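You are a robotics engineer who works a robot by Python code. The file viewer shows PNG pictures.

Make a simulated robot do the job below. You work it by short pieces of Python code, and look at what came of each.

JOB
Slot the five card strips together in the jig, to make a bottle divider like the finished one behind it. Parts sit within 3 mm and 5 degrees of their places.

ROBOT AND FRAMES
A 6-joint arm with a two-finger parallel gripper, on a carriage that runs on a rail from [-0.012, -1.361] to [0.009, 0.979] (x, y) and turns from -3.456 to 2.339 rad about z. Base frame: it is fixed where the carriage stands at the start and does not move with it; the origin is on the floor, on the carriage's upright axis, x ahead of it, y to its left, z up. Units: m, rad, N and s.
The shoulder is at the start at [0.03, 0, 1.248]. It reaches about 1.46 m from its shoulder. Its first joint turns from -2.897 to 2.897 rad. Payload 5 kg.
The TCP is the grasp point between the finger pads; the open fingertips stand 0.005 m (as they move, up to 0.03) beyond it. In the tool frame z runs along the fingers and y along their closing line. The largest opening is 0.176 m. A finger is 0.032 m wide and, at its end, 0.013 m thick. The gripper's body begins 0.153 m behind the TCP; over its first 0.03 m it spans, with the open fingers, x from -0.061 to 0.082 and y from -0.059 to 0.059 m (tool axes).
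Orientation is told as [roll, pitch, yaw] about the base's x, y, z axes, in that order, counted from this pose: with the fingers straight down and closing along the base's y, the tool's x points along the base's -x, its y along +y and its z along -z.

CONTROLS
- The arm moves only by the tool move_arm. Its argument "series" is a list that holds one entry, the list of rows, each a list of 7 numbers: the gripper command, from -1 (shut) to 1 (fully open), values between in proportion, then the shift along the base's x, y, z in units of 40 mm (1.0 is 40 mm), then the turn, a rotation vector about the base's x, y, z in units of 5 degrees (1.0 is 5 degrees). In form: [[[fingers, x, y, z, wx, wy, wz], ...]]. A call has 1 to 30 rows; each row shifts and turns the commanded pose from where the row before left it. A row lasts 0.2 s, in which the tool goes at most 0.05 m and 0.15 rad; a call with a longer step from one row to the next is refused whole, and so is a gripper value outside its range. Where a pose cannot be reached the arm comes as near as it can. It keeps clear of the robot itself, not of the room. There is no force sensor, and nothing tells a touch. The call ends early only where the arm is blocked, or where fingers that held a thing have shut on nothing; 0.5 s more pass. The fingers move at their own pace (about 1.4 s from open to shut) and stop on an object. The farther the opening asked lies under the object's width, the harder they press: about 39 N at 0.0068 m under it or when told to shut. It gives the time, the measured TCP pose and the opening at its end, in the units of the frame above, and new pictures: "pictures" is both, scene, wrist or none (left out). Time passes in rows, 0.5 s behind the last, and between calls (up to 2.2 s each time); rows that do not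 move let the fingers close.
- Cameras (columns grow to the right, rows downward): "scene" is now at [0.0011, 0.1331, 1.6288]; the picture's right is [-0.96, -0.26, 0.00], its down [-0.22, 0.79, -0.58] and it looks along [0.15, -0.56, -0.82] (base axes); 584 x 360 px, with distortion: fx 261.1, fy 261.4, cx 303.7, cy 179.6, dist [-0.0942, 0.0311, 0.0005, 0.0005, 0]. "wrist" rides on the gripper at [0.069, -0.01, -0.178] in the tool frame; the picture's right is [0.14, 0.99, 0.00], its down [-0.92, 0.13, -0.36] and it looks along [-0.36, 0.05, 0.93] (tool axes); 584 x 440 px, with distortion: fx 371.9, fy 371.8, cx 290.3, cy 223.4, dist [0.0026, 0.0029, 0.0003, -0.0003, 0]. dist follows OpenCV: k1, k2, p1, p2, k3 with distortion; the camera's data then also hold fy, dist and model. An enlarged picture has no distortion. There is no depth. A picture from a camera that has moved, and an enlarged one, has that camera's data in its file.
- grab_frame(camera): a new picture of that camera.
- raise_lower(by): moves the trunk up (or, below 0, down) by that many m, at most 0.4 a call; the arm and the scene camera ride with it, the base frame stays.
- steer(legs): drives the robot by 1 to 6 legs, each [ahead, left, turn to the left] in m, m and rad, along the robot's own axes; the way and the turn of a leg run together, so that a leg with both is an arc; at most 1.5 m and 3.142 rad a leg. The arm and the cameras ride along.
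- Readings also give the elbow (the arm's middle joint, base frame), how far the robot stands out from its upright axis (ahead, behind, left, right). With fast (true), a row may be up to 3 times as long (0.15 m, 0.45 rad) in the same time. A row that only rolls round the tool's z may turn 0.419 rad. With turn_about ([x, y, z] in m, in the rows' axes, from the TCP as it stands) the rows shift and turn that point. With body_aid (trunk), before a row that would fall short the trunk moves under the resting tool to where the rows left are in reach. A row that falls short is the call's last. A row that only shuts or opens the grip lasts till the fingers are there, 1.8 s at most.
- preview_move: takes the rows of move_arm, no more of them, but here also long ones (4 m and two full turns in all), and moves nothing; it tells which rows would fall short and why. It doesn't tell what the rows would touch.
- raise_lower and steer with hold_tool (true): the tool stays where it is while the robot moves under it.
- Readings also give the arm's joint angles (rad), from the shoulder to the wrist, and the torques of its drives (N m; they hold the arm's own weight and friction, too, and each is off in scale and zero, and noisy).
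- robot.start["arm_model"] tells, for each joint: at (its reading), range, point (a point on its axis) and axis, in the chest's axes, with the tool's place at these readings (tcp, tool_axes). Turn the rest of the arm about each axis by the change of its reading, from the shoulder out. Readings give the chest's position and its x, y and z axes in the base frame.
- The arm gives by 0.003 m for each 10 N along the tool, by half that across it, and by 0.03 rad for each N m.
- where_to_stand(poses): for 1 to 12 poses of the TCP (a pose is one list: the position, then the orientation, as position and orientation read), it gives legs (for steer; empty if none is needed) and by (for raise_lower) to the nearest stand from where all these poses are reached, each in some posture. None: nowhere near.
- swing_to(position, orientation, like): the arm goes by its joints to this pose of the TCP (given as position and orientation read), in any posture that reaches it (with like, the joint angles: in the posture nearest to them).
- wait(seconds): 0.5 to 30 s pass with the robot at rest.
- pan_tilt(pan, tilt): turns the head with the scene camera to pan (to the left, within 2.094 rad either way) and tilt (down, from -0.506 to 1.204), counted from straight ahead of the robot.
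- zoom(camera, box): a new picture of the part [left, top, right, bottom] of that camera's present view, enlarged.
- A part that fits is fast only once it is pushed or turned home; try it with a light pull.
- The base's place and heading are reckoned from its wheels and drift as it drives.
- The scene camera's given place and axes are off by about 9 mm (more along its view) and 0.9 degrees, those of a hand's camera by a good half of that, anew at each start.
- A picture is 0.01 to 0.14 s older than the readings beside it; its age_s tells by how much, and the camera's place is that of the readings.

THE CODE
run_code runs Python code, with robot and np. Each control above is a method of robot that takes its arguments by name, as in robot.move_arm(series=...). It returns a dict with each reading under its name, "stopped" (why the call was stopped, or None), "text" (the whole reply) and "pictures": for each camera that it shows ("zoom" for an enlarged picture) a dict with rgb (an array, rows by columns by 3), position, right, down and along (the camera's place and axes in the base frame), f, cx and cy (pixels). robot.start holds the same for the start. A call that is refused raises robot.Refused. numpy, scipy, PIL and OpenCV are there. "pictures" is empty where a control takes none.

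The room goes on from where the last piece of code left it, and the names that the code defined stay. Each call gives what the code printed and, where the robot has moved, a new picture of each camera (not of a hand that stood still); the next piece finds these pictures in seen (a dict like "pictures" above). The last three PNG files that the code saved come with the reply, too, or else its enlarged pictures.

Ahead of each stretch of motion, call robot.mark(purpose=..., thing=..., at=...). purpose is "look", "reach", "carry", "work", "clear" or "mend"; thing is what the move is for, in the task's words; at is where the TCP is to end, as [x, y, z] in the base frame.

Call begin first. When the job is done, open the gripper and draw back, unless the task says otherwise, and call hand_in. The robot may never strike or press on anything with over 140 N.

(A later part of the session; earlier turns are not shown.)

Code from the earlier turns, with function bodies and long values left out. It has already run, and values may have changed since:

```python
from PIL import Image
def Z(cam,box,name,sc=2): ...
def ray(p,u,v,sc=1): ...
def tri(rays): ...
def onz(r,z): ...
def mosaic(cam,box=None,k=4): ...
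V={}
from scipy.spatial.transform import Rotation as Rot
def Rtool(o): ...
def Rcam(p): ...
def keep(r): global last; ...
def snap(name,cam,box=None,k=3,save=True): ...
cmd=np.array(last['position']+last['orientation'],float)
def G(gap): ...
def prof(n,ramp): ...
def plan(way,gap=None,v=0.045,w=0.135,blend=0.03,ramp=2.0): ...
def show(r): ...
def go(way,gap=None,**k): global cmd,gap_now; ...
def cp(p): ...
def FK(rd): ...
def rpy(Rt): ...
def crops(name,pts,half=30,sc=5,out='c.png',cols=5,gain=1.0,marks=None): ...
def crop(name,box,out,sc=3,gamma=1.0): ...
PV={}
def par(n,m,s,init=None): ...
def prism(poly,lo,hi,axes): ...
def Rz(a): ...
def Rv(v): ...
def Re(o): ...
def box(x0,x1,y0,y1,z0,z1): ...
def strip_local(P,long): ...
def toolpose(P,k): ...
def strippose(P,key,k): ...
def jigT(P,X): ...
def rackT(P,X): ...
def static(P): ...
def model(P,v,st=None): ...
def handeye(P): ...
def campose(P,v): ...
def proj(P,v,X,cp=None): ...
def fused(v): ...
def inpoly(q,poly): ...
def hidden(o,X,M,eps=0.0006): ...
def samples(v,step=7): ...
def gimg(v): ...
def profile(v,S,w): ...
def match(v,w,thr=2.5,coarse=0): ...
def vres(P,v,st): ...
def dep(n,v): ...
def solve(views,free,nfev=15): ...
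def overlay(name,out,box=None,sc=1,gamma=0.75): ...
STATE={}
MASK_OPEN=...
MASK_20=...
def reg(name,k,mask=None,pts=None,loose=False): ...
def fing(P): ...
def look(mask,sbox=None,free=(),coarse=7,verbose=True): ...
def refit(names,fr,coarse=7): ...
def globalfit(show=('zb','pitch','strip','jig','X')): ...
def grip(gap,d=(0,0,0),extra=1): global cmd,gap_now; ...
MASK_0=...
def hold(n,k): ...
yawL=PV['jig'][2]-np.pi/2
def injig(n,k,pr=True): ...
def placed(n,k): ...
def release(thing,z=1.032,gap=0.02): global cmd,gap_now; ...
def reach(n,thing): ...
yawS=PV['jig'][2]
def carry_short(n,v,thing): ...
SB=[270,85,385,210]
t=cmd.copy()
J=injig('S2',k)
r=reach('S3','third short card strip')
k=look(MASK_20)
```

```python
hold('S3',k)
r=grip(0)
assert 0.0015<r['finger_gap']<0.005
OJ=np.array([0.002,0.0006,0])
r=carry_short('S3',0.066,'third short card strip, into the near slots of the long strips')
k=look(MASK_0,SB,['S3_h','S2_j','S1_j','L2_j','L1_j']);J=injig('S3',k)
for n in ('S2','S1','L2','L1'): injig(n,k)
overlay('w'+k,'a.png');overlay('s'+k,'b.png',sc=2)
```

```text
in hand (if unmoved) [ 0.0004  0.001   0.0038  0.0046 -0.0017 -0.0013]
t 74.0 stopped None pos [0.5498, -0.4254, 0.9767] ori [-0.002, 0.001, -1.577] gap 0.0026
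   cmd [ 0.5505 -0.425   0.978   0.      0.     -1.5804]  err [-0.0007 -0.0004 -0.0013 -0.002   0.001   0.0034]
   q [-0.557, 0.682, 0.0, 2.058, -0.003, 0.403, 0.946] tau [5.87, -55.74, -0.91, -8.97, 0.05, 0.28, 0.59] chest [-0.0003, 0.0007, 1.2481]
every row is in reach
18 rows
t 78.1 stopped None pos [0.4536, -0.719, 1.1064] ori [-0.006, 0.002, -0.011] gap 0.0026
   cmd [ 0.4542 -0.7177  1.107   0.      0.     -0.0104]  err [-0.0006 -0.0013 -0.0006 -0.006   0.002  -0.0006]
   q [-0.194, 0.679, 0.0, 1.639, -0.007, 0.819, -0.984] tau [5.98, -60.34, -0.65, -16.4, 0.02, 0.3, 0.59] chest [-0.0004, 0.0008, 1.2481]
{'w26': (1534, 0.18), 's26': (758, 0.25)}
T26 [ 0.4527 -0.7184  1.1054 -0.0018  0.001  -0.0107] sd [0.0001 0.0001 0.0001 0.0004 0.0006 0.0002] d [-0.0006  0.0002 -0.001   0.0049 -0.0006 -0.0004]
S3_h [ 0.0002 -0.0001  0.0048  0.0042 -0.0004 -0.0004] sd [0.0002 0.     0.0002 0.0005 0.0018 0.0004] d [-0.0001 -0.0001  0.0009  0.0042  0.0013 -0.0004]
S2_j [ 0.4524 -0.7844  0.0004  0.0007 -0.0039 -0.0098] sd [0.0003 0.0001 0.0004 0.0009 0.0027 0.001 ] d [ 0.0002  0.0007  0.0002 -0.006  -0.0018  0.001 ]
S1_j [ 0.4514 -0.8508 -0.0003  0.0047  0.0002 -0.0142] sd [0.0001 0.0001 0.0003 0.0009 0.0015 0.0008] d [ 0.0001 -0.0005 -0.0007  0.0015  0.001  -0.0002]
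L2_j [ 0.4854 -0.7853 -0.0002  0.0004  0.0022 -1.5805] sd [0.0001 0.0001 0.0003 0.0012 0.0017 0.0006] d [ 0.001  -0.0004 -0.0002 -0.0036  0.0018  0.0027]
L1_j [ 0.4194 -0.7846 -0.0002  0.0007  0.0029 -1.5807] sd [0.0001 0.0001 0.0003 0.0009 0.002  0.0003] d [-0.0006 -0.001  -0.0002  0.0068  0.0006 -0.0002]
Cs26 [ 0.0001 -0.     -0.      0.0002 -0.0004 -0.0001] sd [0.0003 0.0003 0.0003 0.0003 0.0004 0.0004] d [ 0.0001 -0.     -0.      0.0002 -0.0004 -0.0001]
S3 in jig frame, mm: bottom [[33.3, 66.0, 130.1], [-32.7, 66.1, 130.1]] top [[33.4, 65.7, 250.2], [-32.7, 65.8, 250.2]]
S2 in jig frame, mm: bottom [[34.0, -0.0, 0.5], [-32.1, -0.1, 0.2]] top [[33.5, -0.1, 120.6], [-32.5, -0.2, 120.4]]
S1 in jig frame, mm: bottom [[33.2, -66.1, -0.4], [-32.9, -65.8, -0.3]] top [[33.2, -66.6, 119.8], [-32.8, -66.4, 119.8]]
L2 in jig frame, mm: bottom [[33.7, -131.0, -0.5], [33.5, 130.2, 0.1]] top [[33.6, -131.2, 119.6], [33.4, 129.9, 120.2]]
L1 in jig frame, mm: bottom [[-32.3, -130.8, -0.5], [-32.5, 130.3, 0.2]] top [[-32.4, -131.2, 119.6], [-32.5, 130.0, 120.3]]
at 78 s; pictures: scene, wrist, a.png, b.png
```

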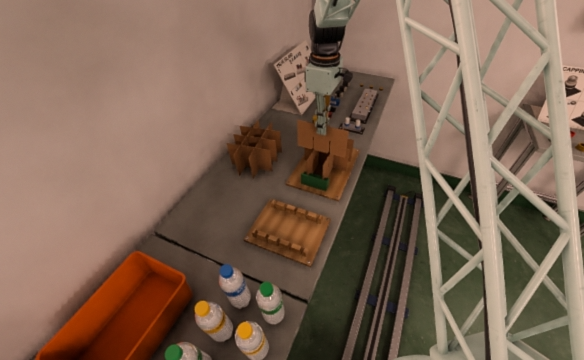

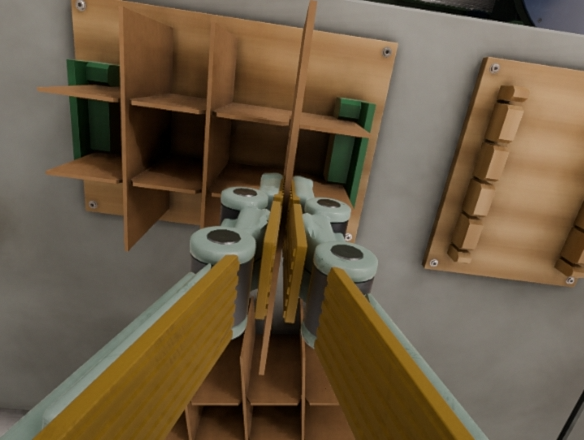

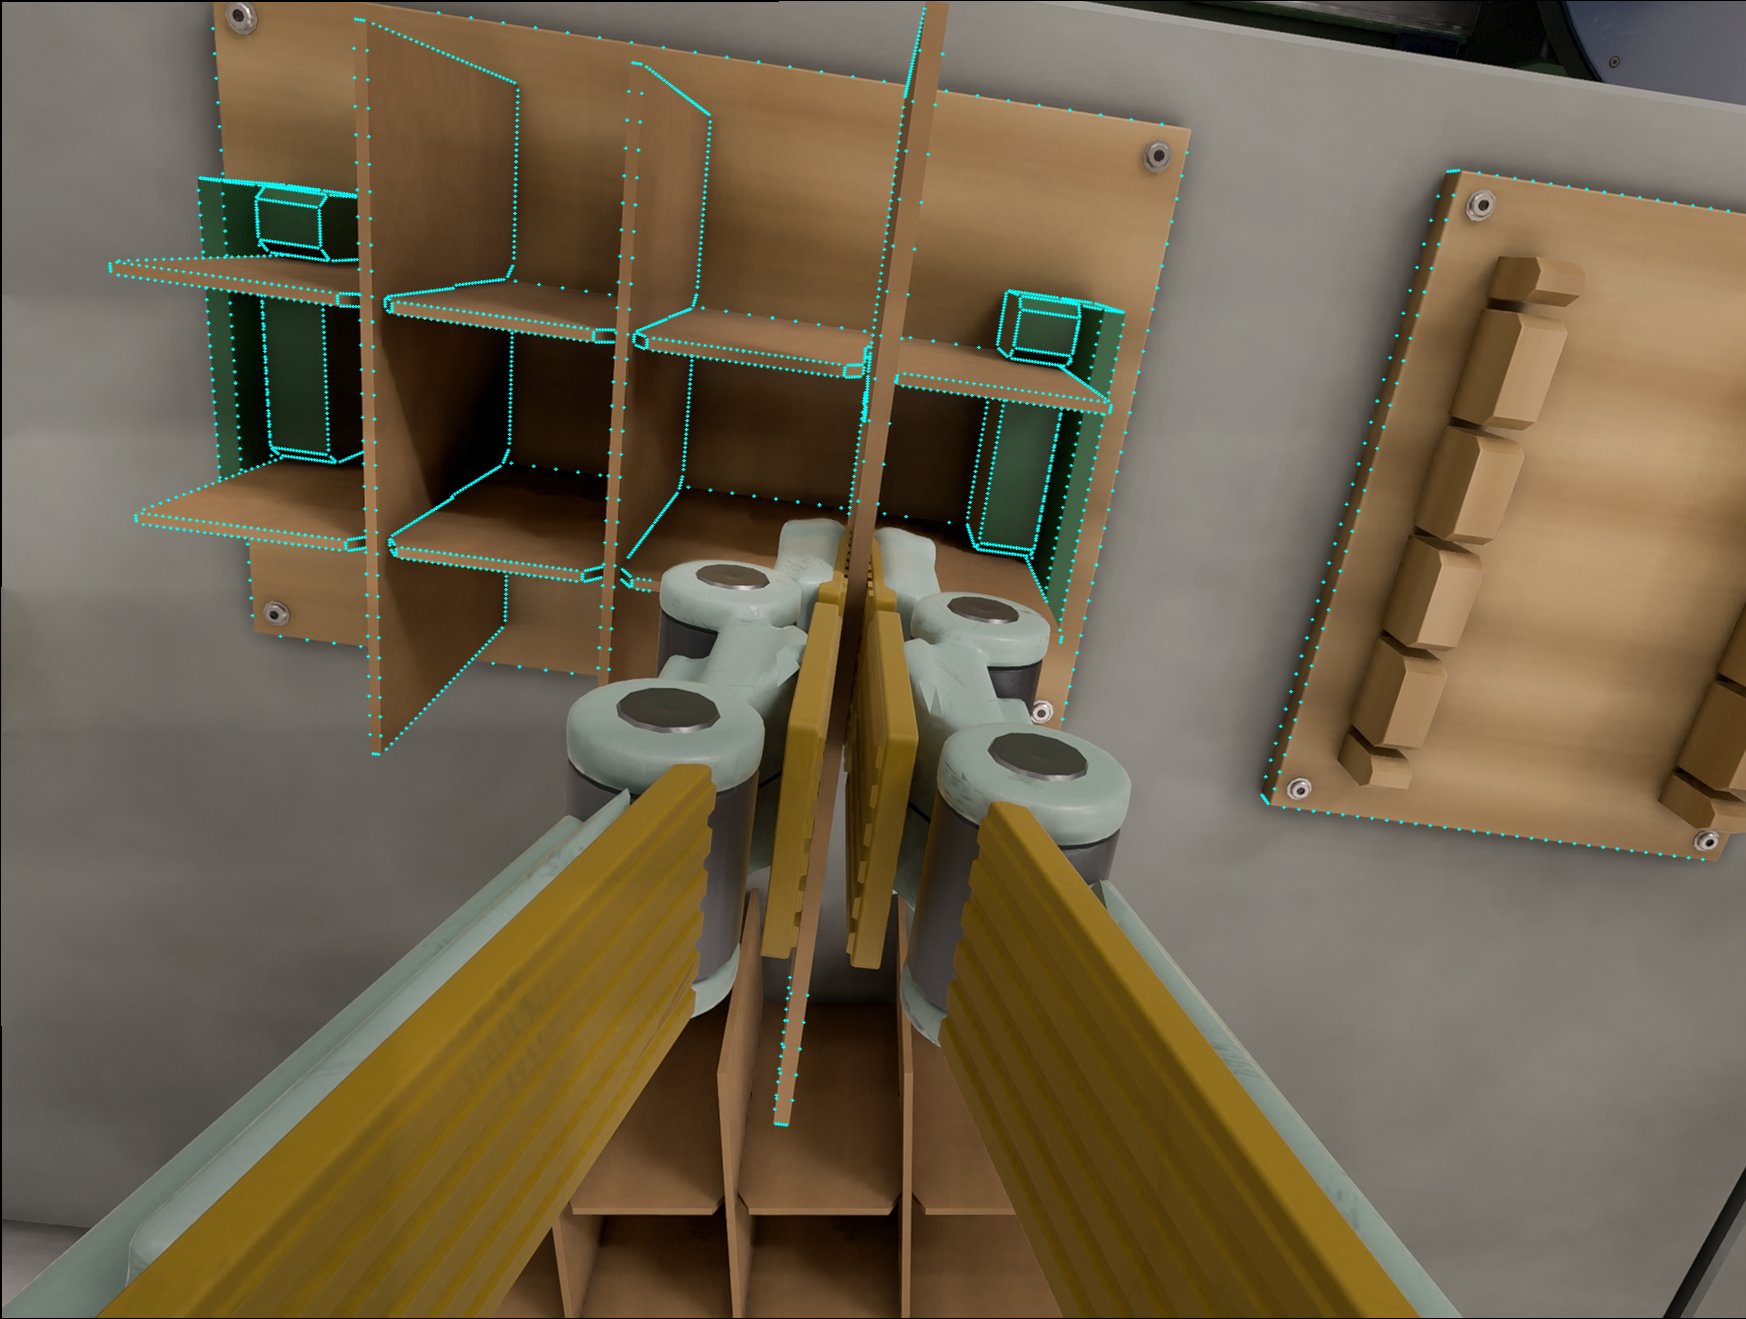

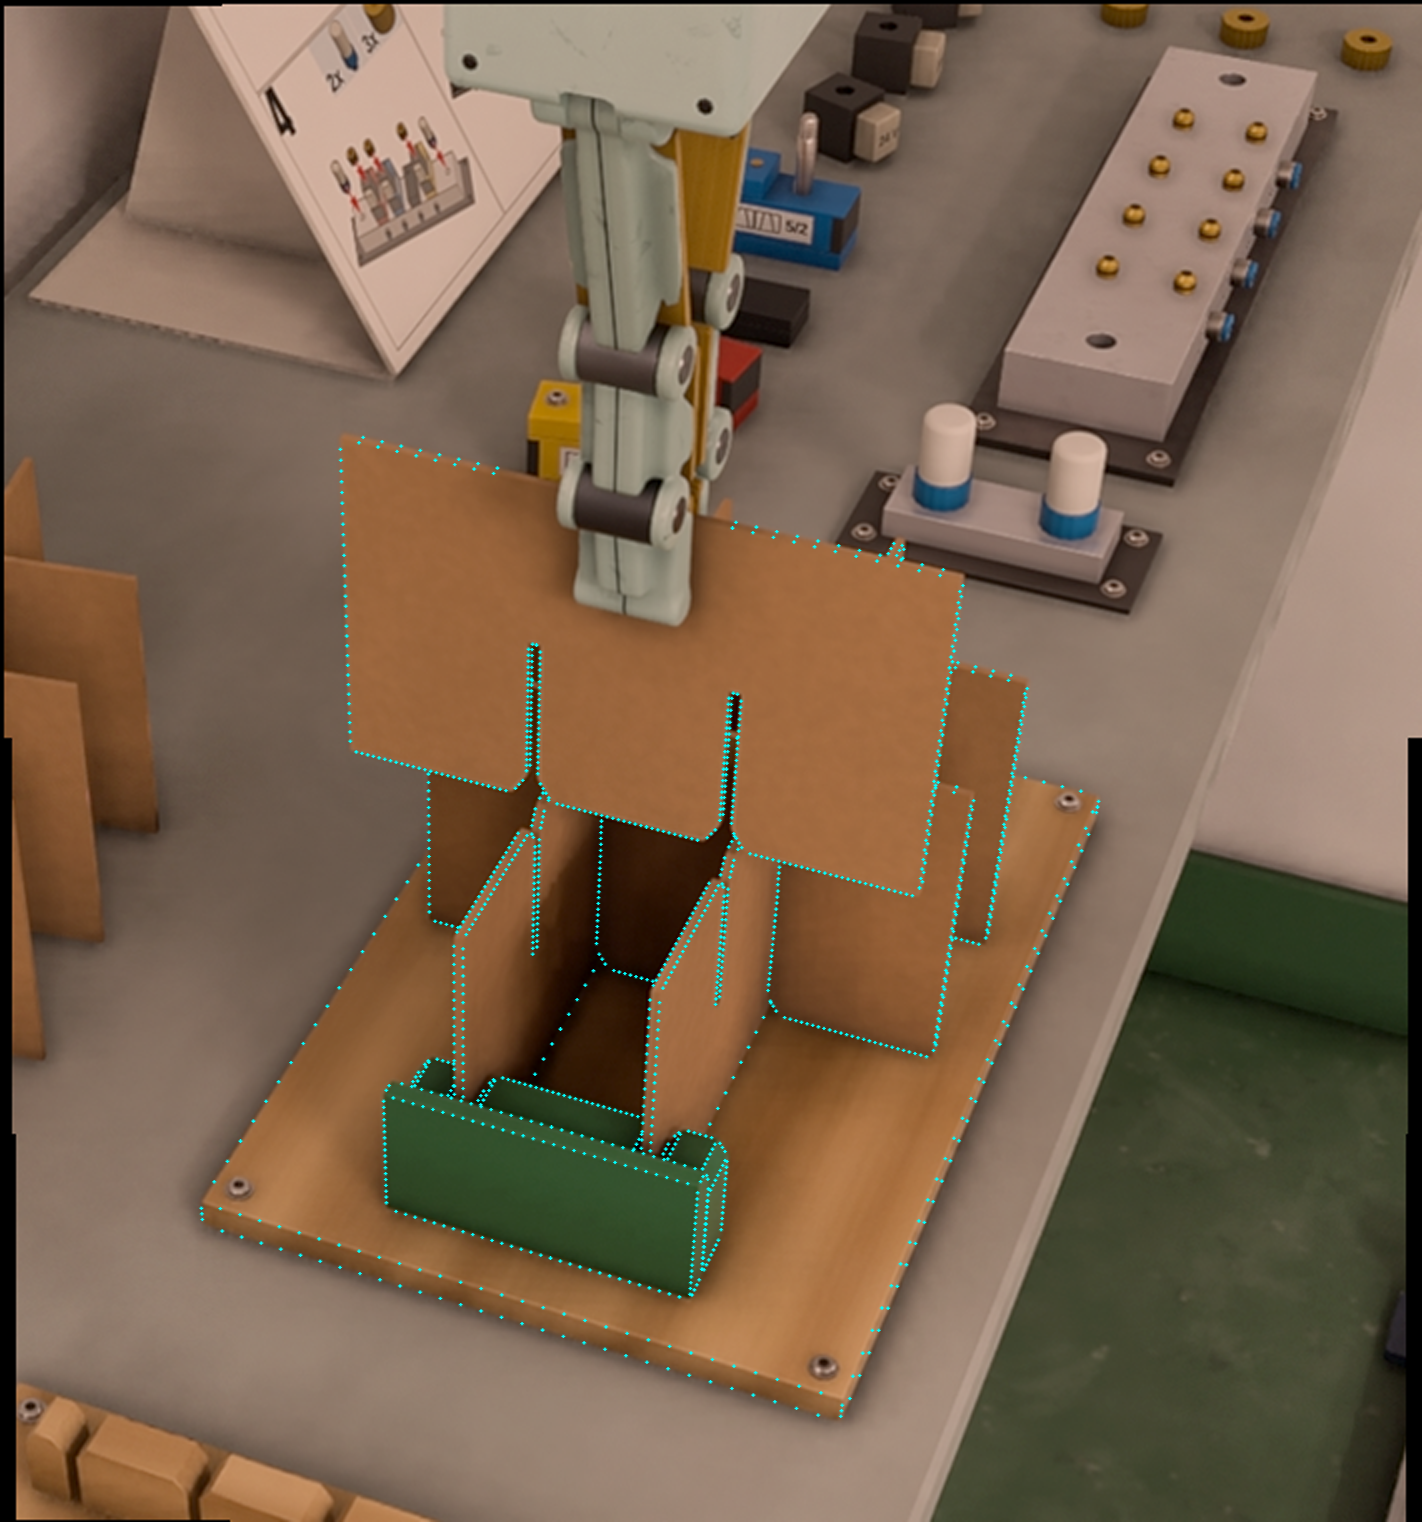

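```python
t=cmd.copy();t[1]-=0.0004;t[2]-=J[:2,2].mean()-0.044
r=go([t],v=0.013,ramp=3)
k=look(MASK_0,SB,['S3_h']);J=injig('S3',k)
assert r['stopped'] is None and J[:2,2].max()<0.047 and abs(J[0,2]-J[1,2])<0.002
t=cmd.copy();t[2]-=J[:2,2].mean()+0.0035
r=go([t],v=0.011,ramp=2.5)
k=look(MASK_0,SB,['S3_h']);J=injig('S3',k)
overlay('s'+k,'b.png',sc=2)
```

```text
10 rows
t 80.6 stopped None pos [0.454, -0.7191, 1.0199] ori [-0.001, 0.002, -0.008] gap 0.0026
   cmd [ 0.4542 -0.7181  1.0209  0.      0.     -0.0104]  err [-0.0002 -0.001  -0.001  -0.001   0.002   0.0024]
   q [-0.192, 0.77, 0.0, 1.676, -0.005, 0.696, -0.986] tau [5.89, -64.5, -0.94, -14.42, 0.11, 0.3, 0.48] chest [-0.0002, 0.0006, 1.2481]
{'w27': (1460, 0.25), 's27': (732, 0.28)}
T27 [ 0.4525 -0.7184  1.0188 -0.0028  0.0011 -0.011 ] sd [0.     0.     0.     0.0002 0.0003 0.0001] d [-0.0005  0.0003 -0.0005 -0.001  -0.0013 -0.0016]
S3_h [-0.0001 -0.0002  0.0054  0.0047  0.0004 -0.0002] sd [0.0002 0.     0.0002 0.0005 0.002  0.0004] d [-0.0004 -0.0002  0.0015  0.0047  0.0022 -0.0002]
Cs27 [ 0.0002 -0.0001 -0.0001  0.0003 -0.0003 -0.0001] sd [0.0003 0.0003 0.0003 0.0003 0.0004 0.0003] d [ 0.0002 -0.0001 -0.0001  0.0003 -0.0003 -0.0001]
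S3 in jig frame, mm: bottom [[32.7, 66.0, 44.1], [-33.4, 66.1, 44.2]] top [[32.9, 65.8, 164.2], [-33.2, 65.8, 164.3]]
7 rows
t 82.1 stopped None pos [0.4536, -0.7176, 0.9764] ori [-0.001, 0.002, -0.008] gap 0.0026
   cmd [ 0.4542 -0.7181  0.9733  0.      0.     -0.0104]  err [-0.0006  0.0005  0.0031 -0.001   0.002   0.0024]
   q [-0.192, 0.817, 0.0, 1.688, -0.003, 0.635, -0.988] tau [5.21, -58.01, -0.22, -10.44, 0.22, 0.01, 0.67] chest [-0.0005, 0.0011, 1.2482]
{'w28': (1117, 0.52), 's28': (685, 0.41)}
T28 [ 0.4534 -0.7188  0.9755  0.0031  0.0067 -0.0096] sd [0.     0.     0.     0.0003 0.0003 0.0002] d [ 0.0004 -0.0009 -0.0009  0.0056  0.0054 -0.0009]
S3_h [-0.0004 -0.0002  0.0044  0.006  -0.0078 -0.0003] sd [0.0002 0.     0.0002 0.0005 0.0021 0.0004] d [-0.0008 -0.0002  0.0005  0.006  -0.0061 -0.0003]
Cs28 [ 0.0002  0.      0.0001 -0.0001 -0.      0.0002] sd [0.0003 0.0003 0.0003 0.0003 0.0004 0.0004] d [ 0.0002  0.      0.0001 -0.0001 -0.      0.0002]
S3 in jig frame, mm: bottom [[33.7, 66.5, -0.1], [-32.4, 66.4, -0.2]] top [[33.5, 65.4, 120.0], [-32.5, 65.3, 119.9]]
at 82 s; pictures: scene, wrist, b.png
```

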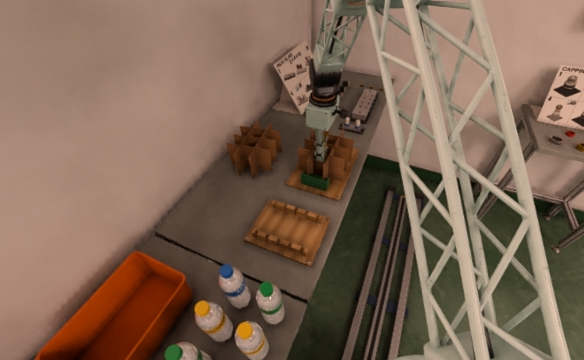

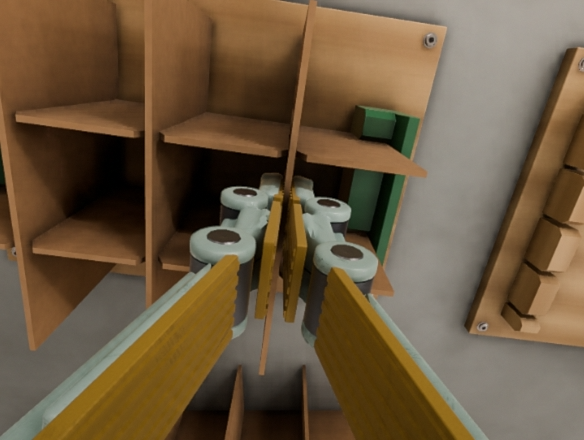

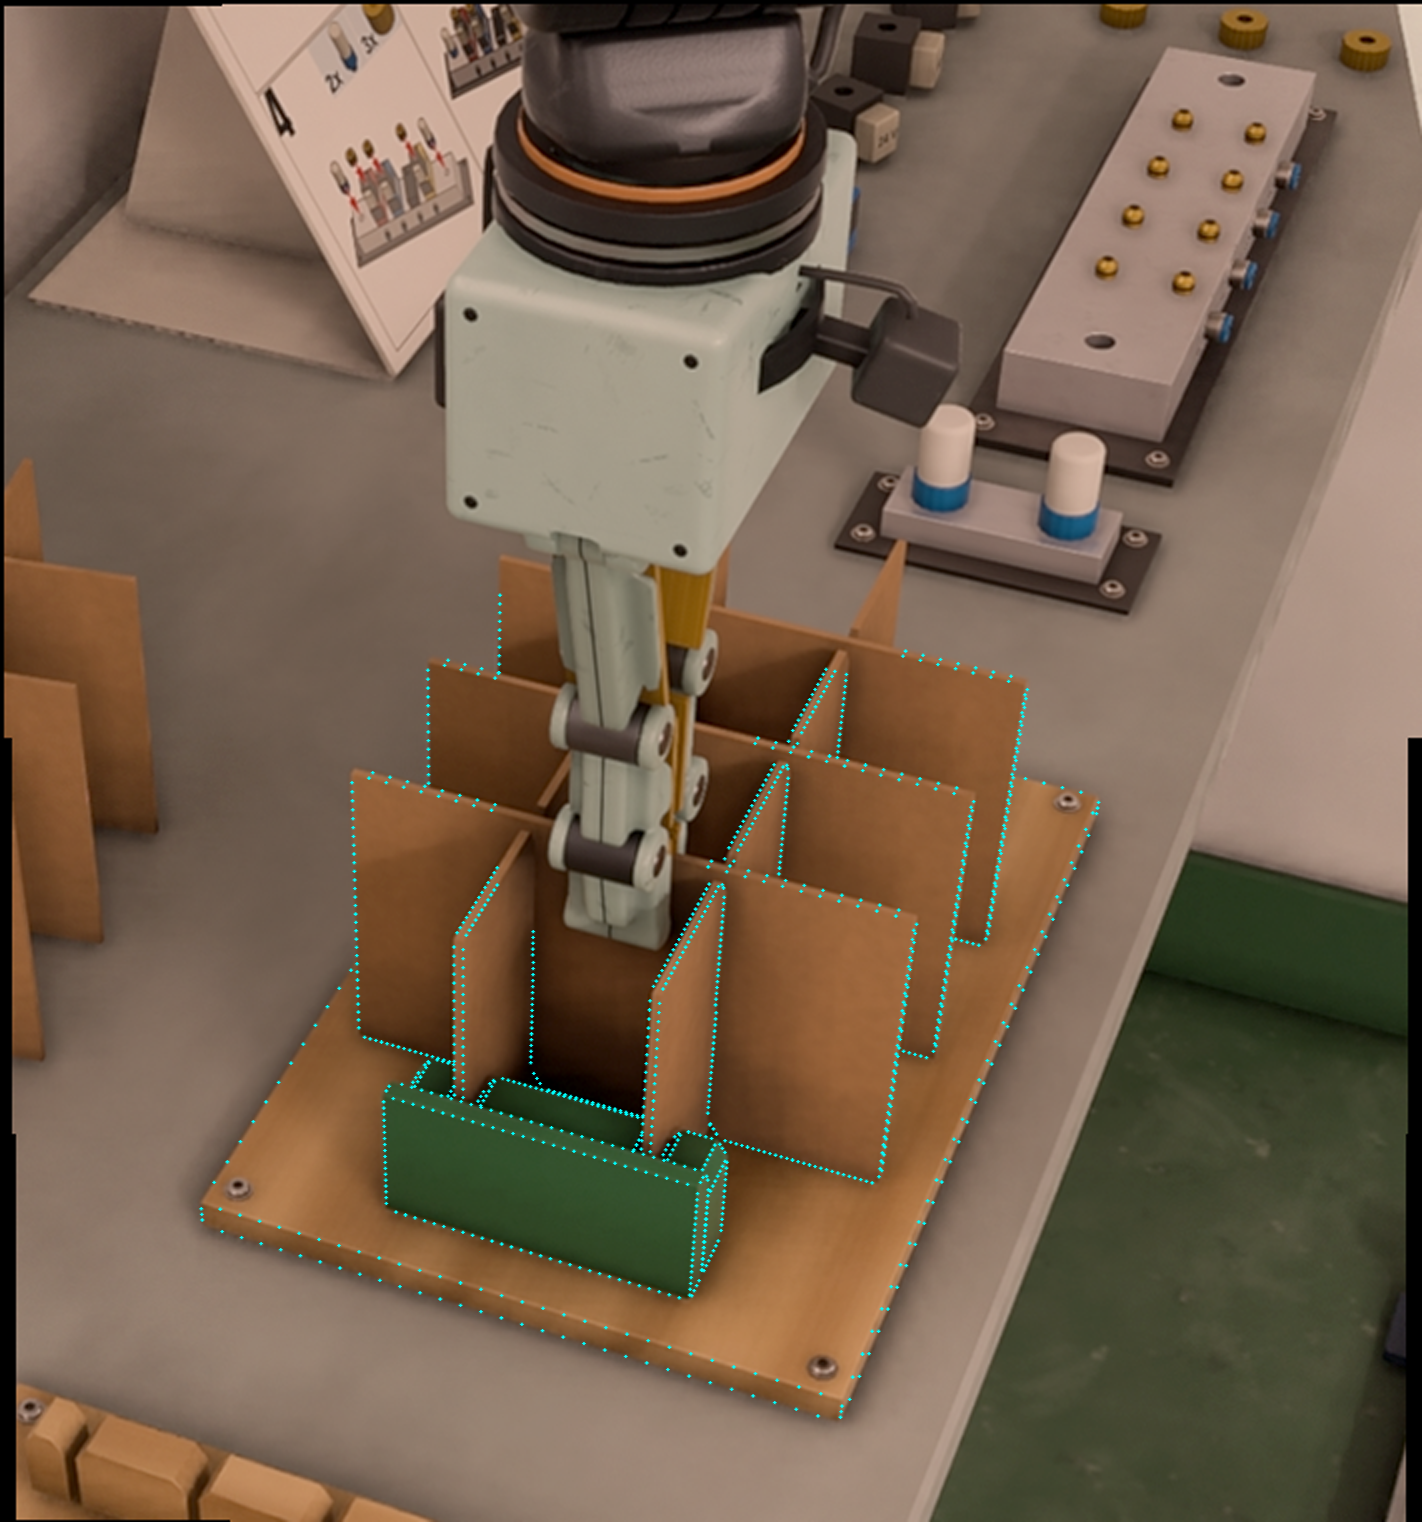

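```python
placed('S3',k)
a=cmd.copy();a[2]=1.09;b=cmd.copy();b[:3]=[0.41,-0.74,1.17]
robot.mark(purpose='clear',thing='finished bottle divider in the jig',at=b[:3].tolist())
rows,end,g=plan([a,b],0.02,v=0.035,blend=0.04,ramp=3)
z=cmd[2]
for row in rows:
    if z>1.04: row[0]=1.0
    z+=row[3]*0.04
r=robot.move_arm(series=[[[G(0.02),0,0,0,0,0,0]]+rows]);cmd=end;gap_now=0.176;keep(r);last['cmd']=cmd.copy();show(r)
k=look(MASK_OPEN,[225,105,375,215],['S3_j','S2_j','S1_j','L2_j','L1_j'])
for n,(u,v_,yw) in {'L2':(0.033,0,yawL),'L1':(-0.033,0,yawL),'S1':(0,-0.066,yawS),'S2':(0,0,yawS),'S3':(0,0.066,yawS)}.items():
    J=injig(n,k);p,R=strippose(PV,STATE[n],k)
    print('    centre off (mm)',np.round((J.mean(0)-[u,v_,0.06])*1000,1),'angle off (deg)',round(np.degrees(Rot.from_matrix(R@Rz(yw).T).magnitude()),2))
Image.fromarray(V['w'+k]['rgb']).save('a.png');m=V['s'+k]['rgb'];crop('s'+k,[0,0,m.shape[1],m.shape[0]],'b.png',sc=1.6)
```

```text
t 84.9 stopped None pos [0.4076, -0.7383, 1.169] ori [0.003, -0.003, -0.008] gap 0.1759
   cmd [ 0.41   -0.74    1.17    0.      0.     -0.0104]  err [-0.0024  0.0017 -0.001   0.003  -0.003   0.0024]
   q [-0.129, 0.62, 0.0, 1.602, 0.003, 0.923, -1.058] tau [5.28, -60.18, -1.14, -16.6, -0.01, 0.32, 0.54] chest [-0.0002, 0.0005, 1.2481]
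{'w29': (1557, 0.18), 's29': (871, 0.18)}
T29 [ 0.407  -0.7397  1.1695  0.0023 -0.0053 -0.0098] sd [0.0002 0.0002 0.0001 0.0005 0.0007 0.0002] d [-0.0004 -0.0007  0.0004 -0.0011 -0.0031 -0.0016]
S3_j [ 0.4528 -0.7182 -0.      0.0037 -0.0011 -0.0103] sd [0.0002 0.0001 0.0002 0.0011 0.0017 0.0007] d [-0.0003  0.0007  0.0002 -0.0054  0.     -0.0004]
S2_j [ 0.4518 -0.7848 -0.0001  0.0023 -0.0033 -0.0103] sd [0.0002 0.0001 0.0002 0.001  0.002  0.0008] d [-0.0004  0.0003 -0.0003 -0.0044 -0.0012  0.0004]
S1_j [ 0.4514 -0.8505 -0.0002  0.0019 -0.0005 -0.0125] sd [0.0001 0.0001 0.0002 0.0011 0.0017 0.0009] d [ 0.0001 -0.0002 -0.0005 -0.0013  0.0003  0.0015]
L2_j [ 0.4849 -0.7849 -0.0004 -0.0002  0.0035 -1.5823] sd [0.0001 0.0001 0.0003 0.0015 0.0018 0.0007] d [ 0.0006 -0.     -0.0004 -0.0042  0.003   0.0009]
L1_j [ 0.4191 -0.7843 -0.0004 -0.0004  0.0029 -1.5814] sd [0.0001 0.0001 0.0003 0.0013 0.002  0.0005] d [-0.0009 -0.0007 -0.0004  0.0057  0.0007 -0.0009]
Cs29 [ 0.0001  0.      0.0001  0.0002 -0.0002 -0.0001] sd [0.0003 0.0003 0.0003 0.0003 0.0003 0.0003] d [ 0.0001  0.      0.0001  0.0002 -0.0002 -0.0001]
L2 in jig frame, mm: bottom [[32.9, -130.5, -0.9], [33.2, 130.7, 0.0]] top [[32.9, -130.9, 119.2], [33.2, 130.3, 120.1]]
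    centre off (mm) [ 0.  -0.1 -0.4] angle off (deg) 0.21
L1 in jig frame, mm: bottom [[-32.9, -130.5, -0.8], [-32.8, 130.6, -0.0]] top [[-32.8, -130.9, 119.3], [-32.8, 130.3, 120.1]]
    centre off (mm) [ 0.2 -0.1 -0.4] angle off (deg) 0.17
S1 in jig frame, mm: bottom [[33.3, -66.1, -0.1], [-32.8, -65.9, -0.2]] top [[33.3, -66.3, 120.0], [-32.8, -66.2, 119.9]]
    centre off (mm) [ 0.2 -0.1 -0.1] angle off (deg) 0.17
S2 in jig frame, mm: bottom [[33.4, -0.2, 0.0], [-32.7, -0.2, -0.2]] top [[33.0, -0.5, 120.1], [-33.1, -0.5, 119.9]]
    centre off (mm) [ 0.2 -0.4 -0. ] angle off (deg) 0.23
S3 in jig frame, mm: bottom [[33.4, 66.5, 0.0], [-32.7, 66.5, -0.1]] top [[33.3, 66.1, 120.1], [-32.8, 66.1, 120.1]]
    centre off (mm) [0.3 0.3 0. ] angle off (deg) 0.22
at 85 s; pictures: scene, wrist, a.png, b.png
```

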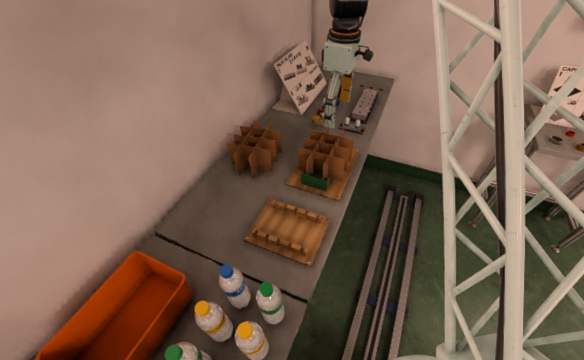

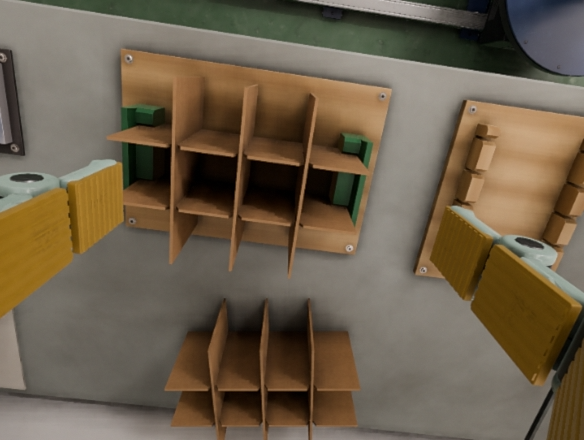

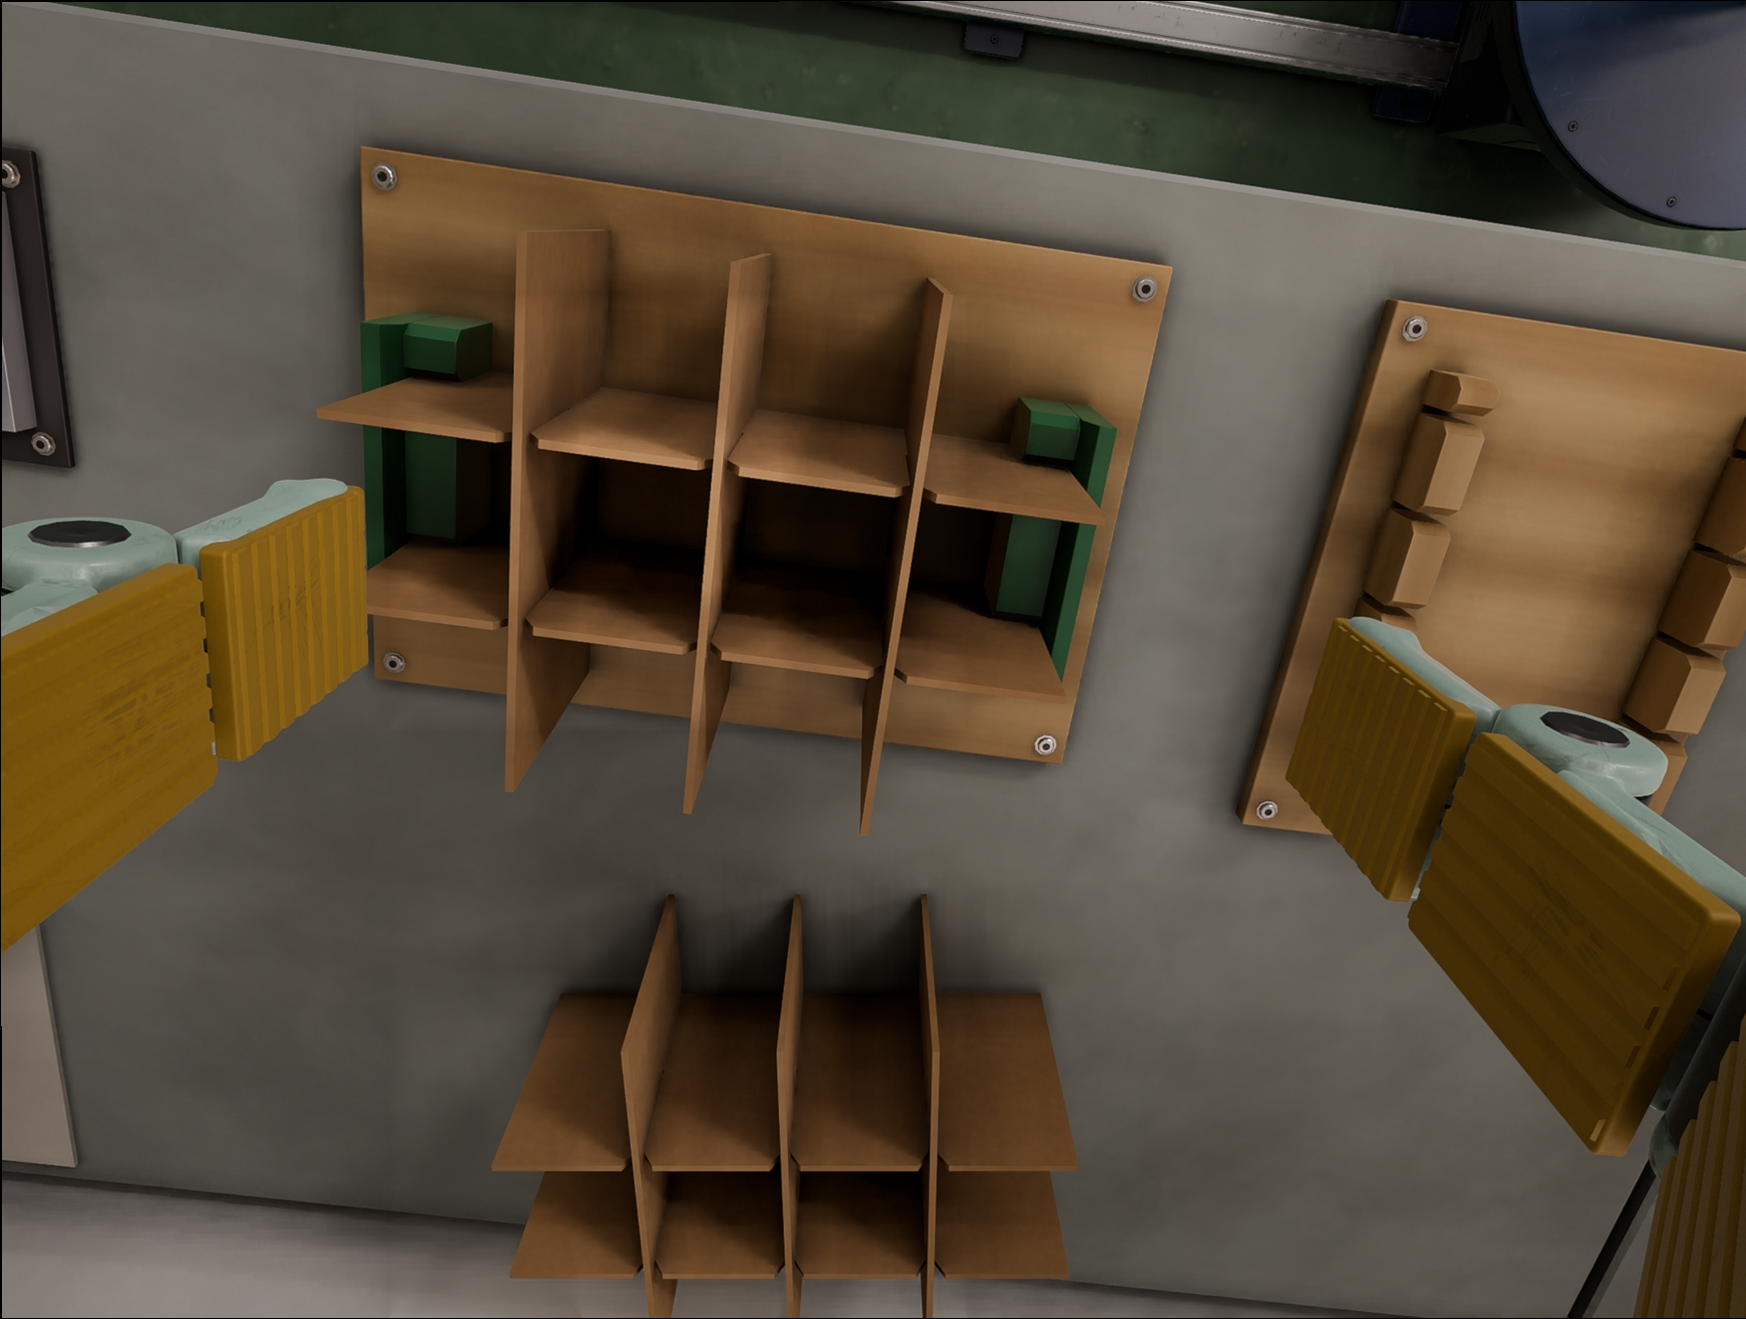

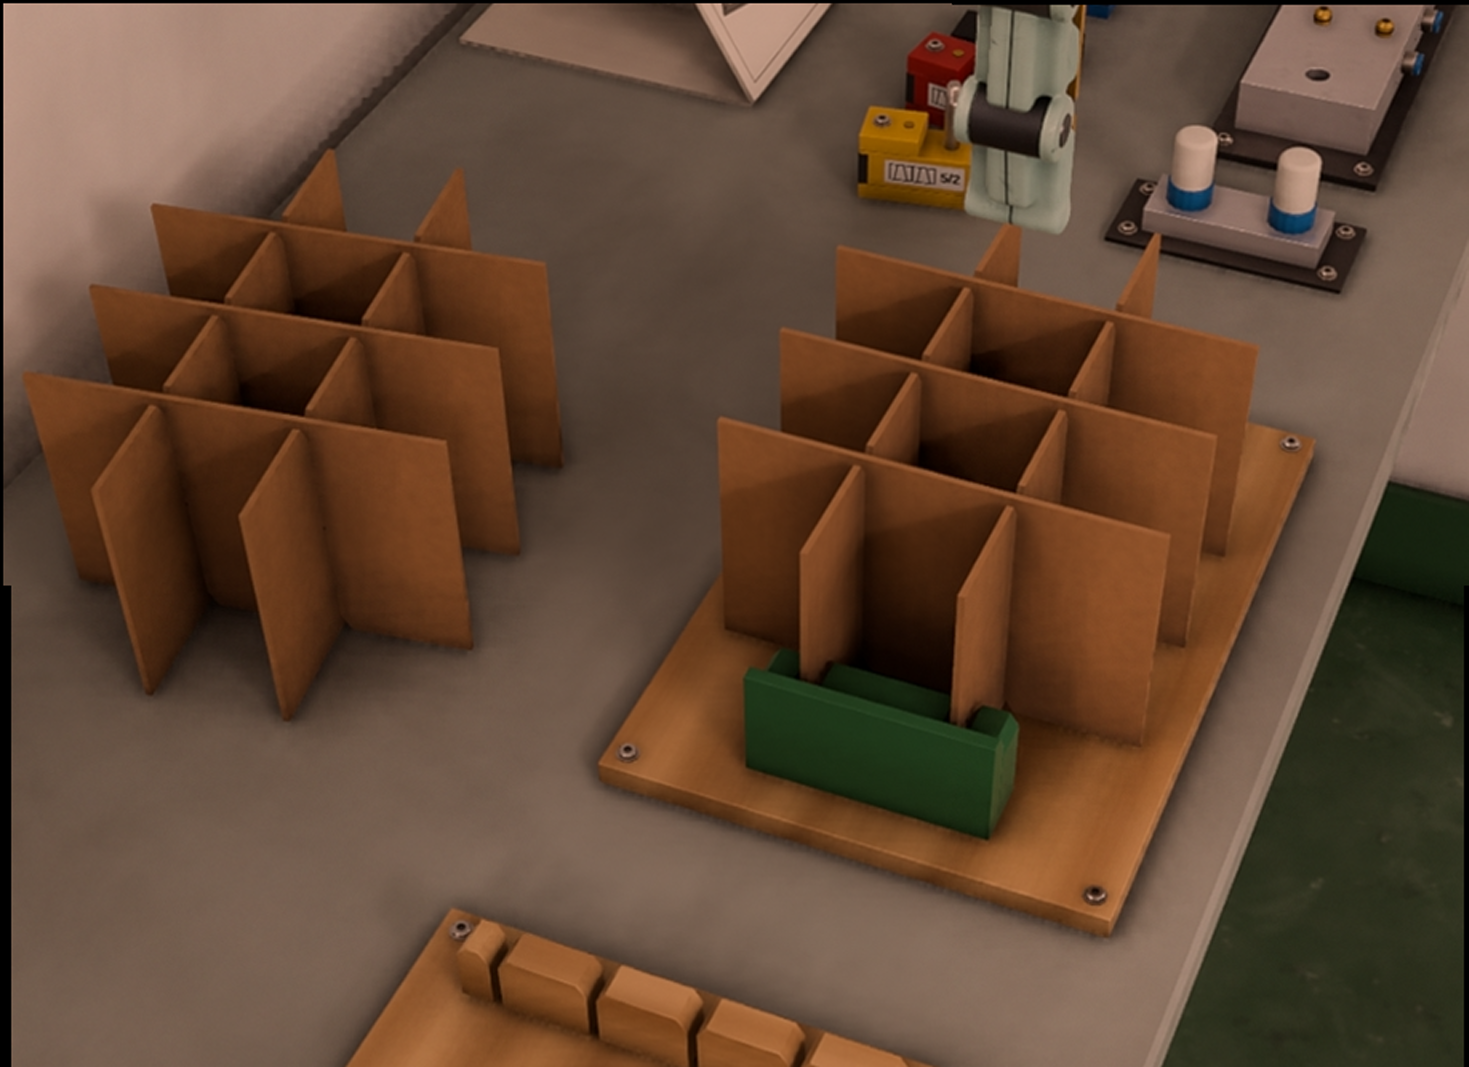

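Request:
hand_in()

```text
Handed in.
```

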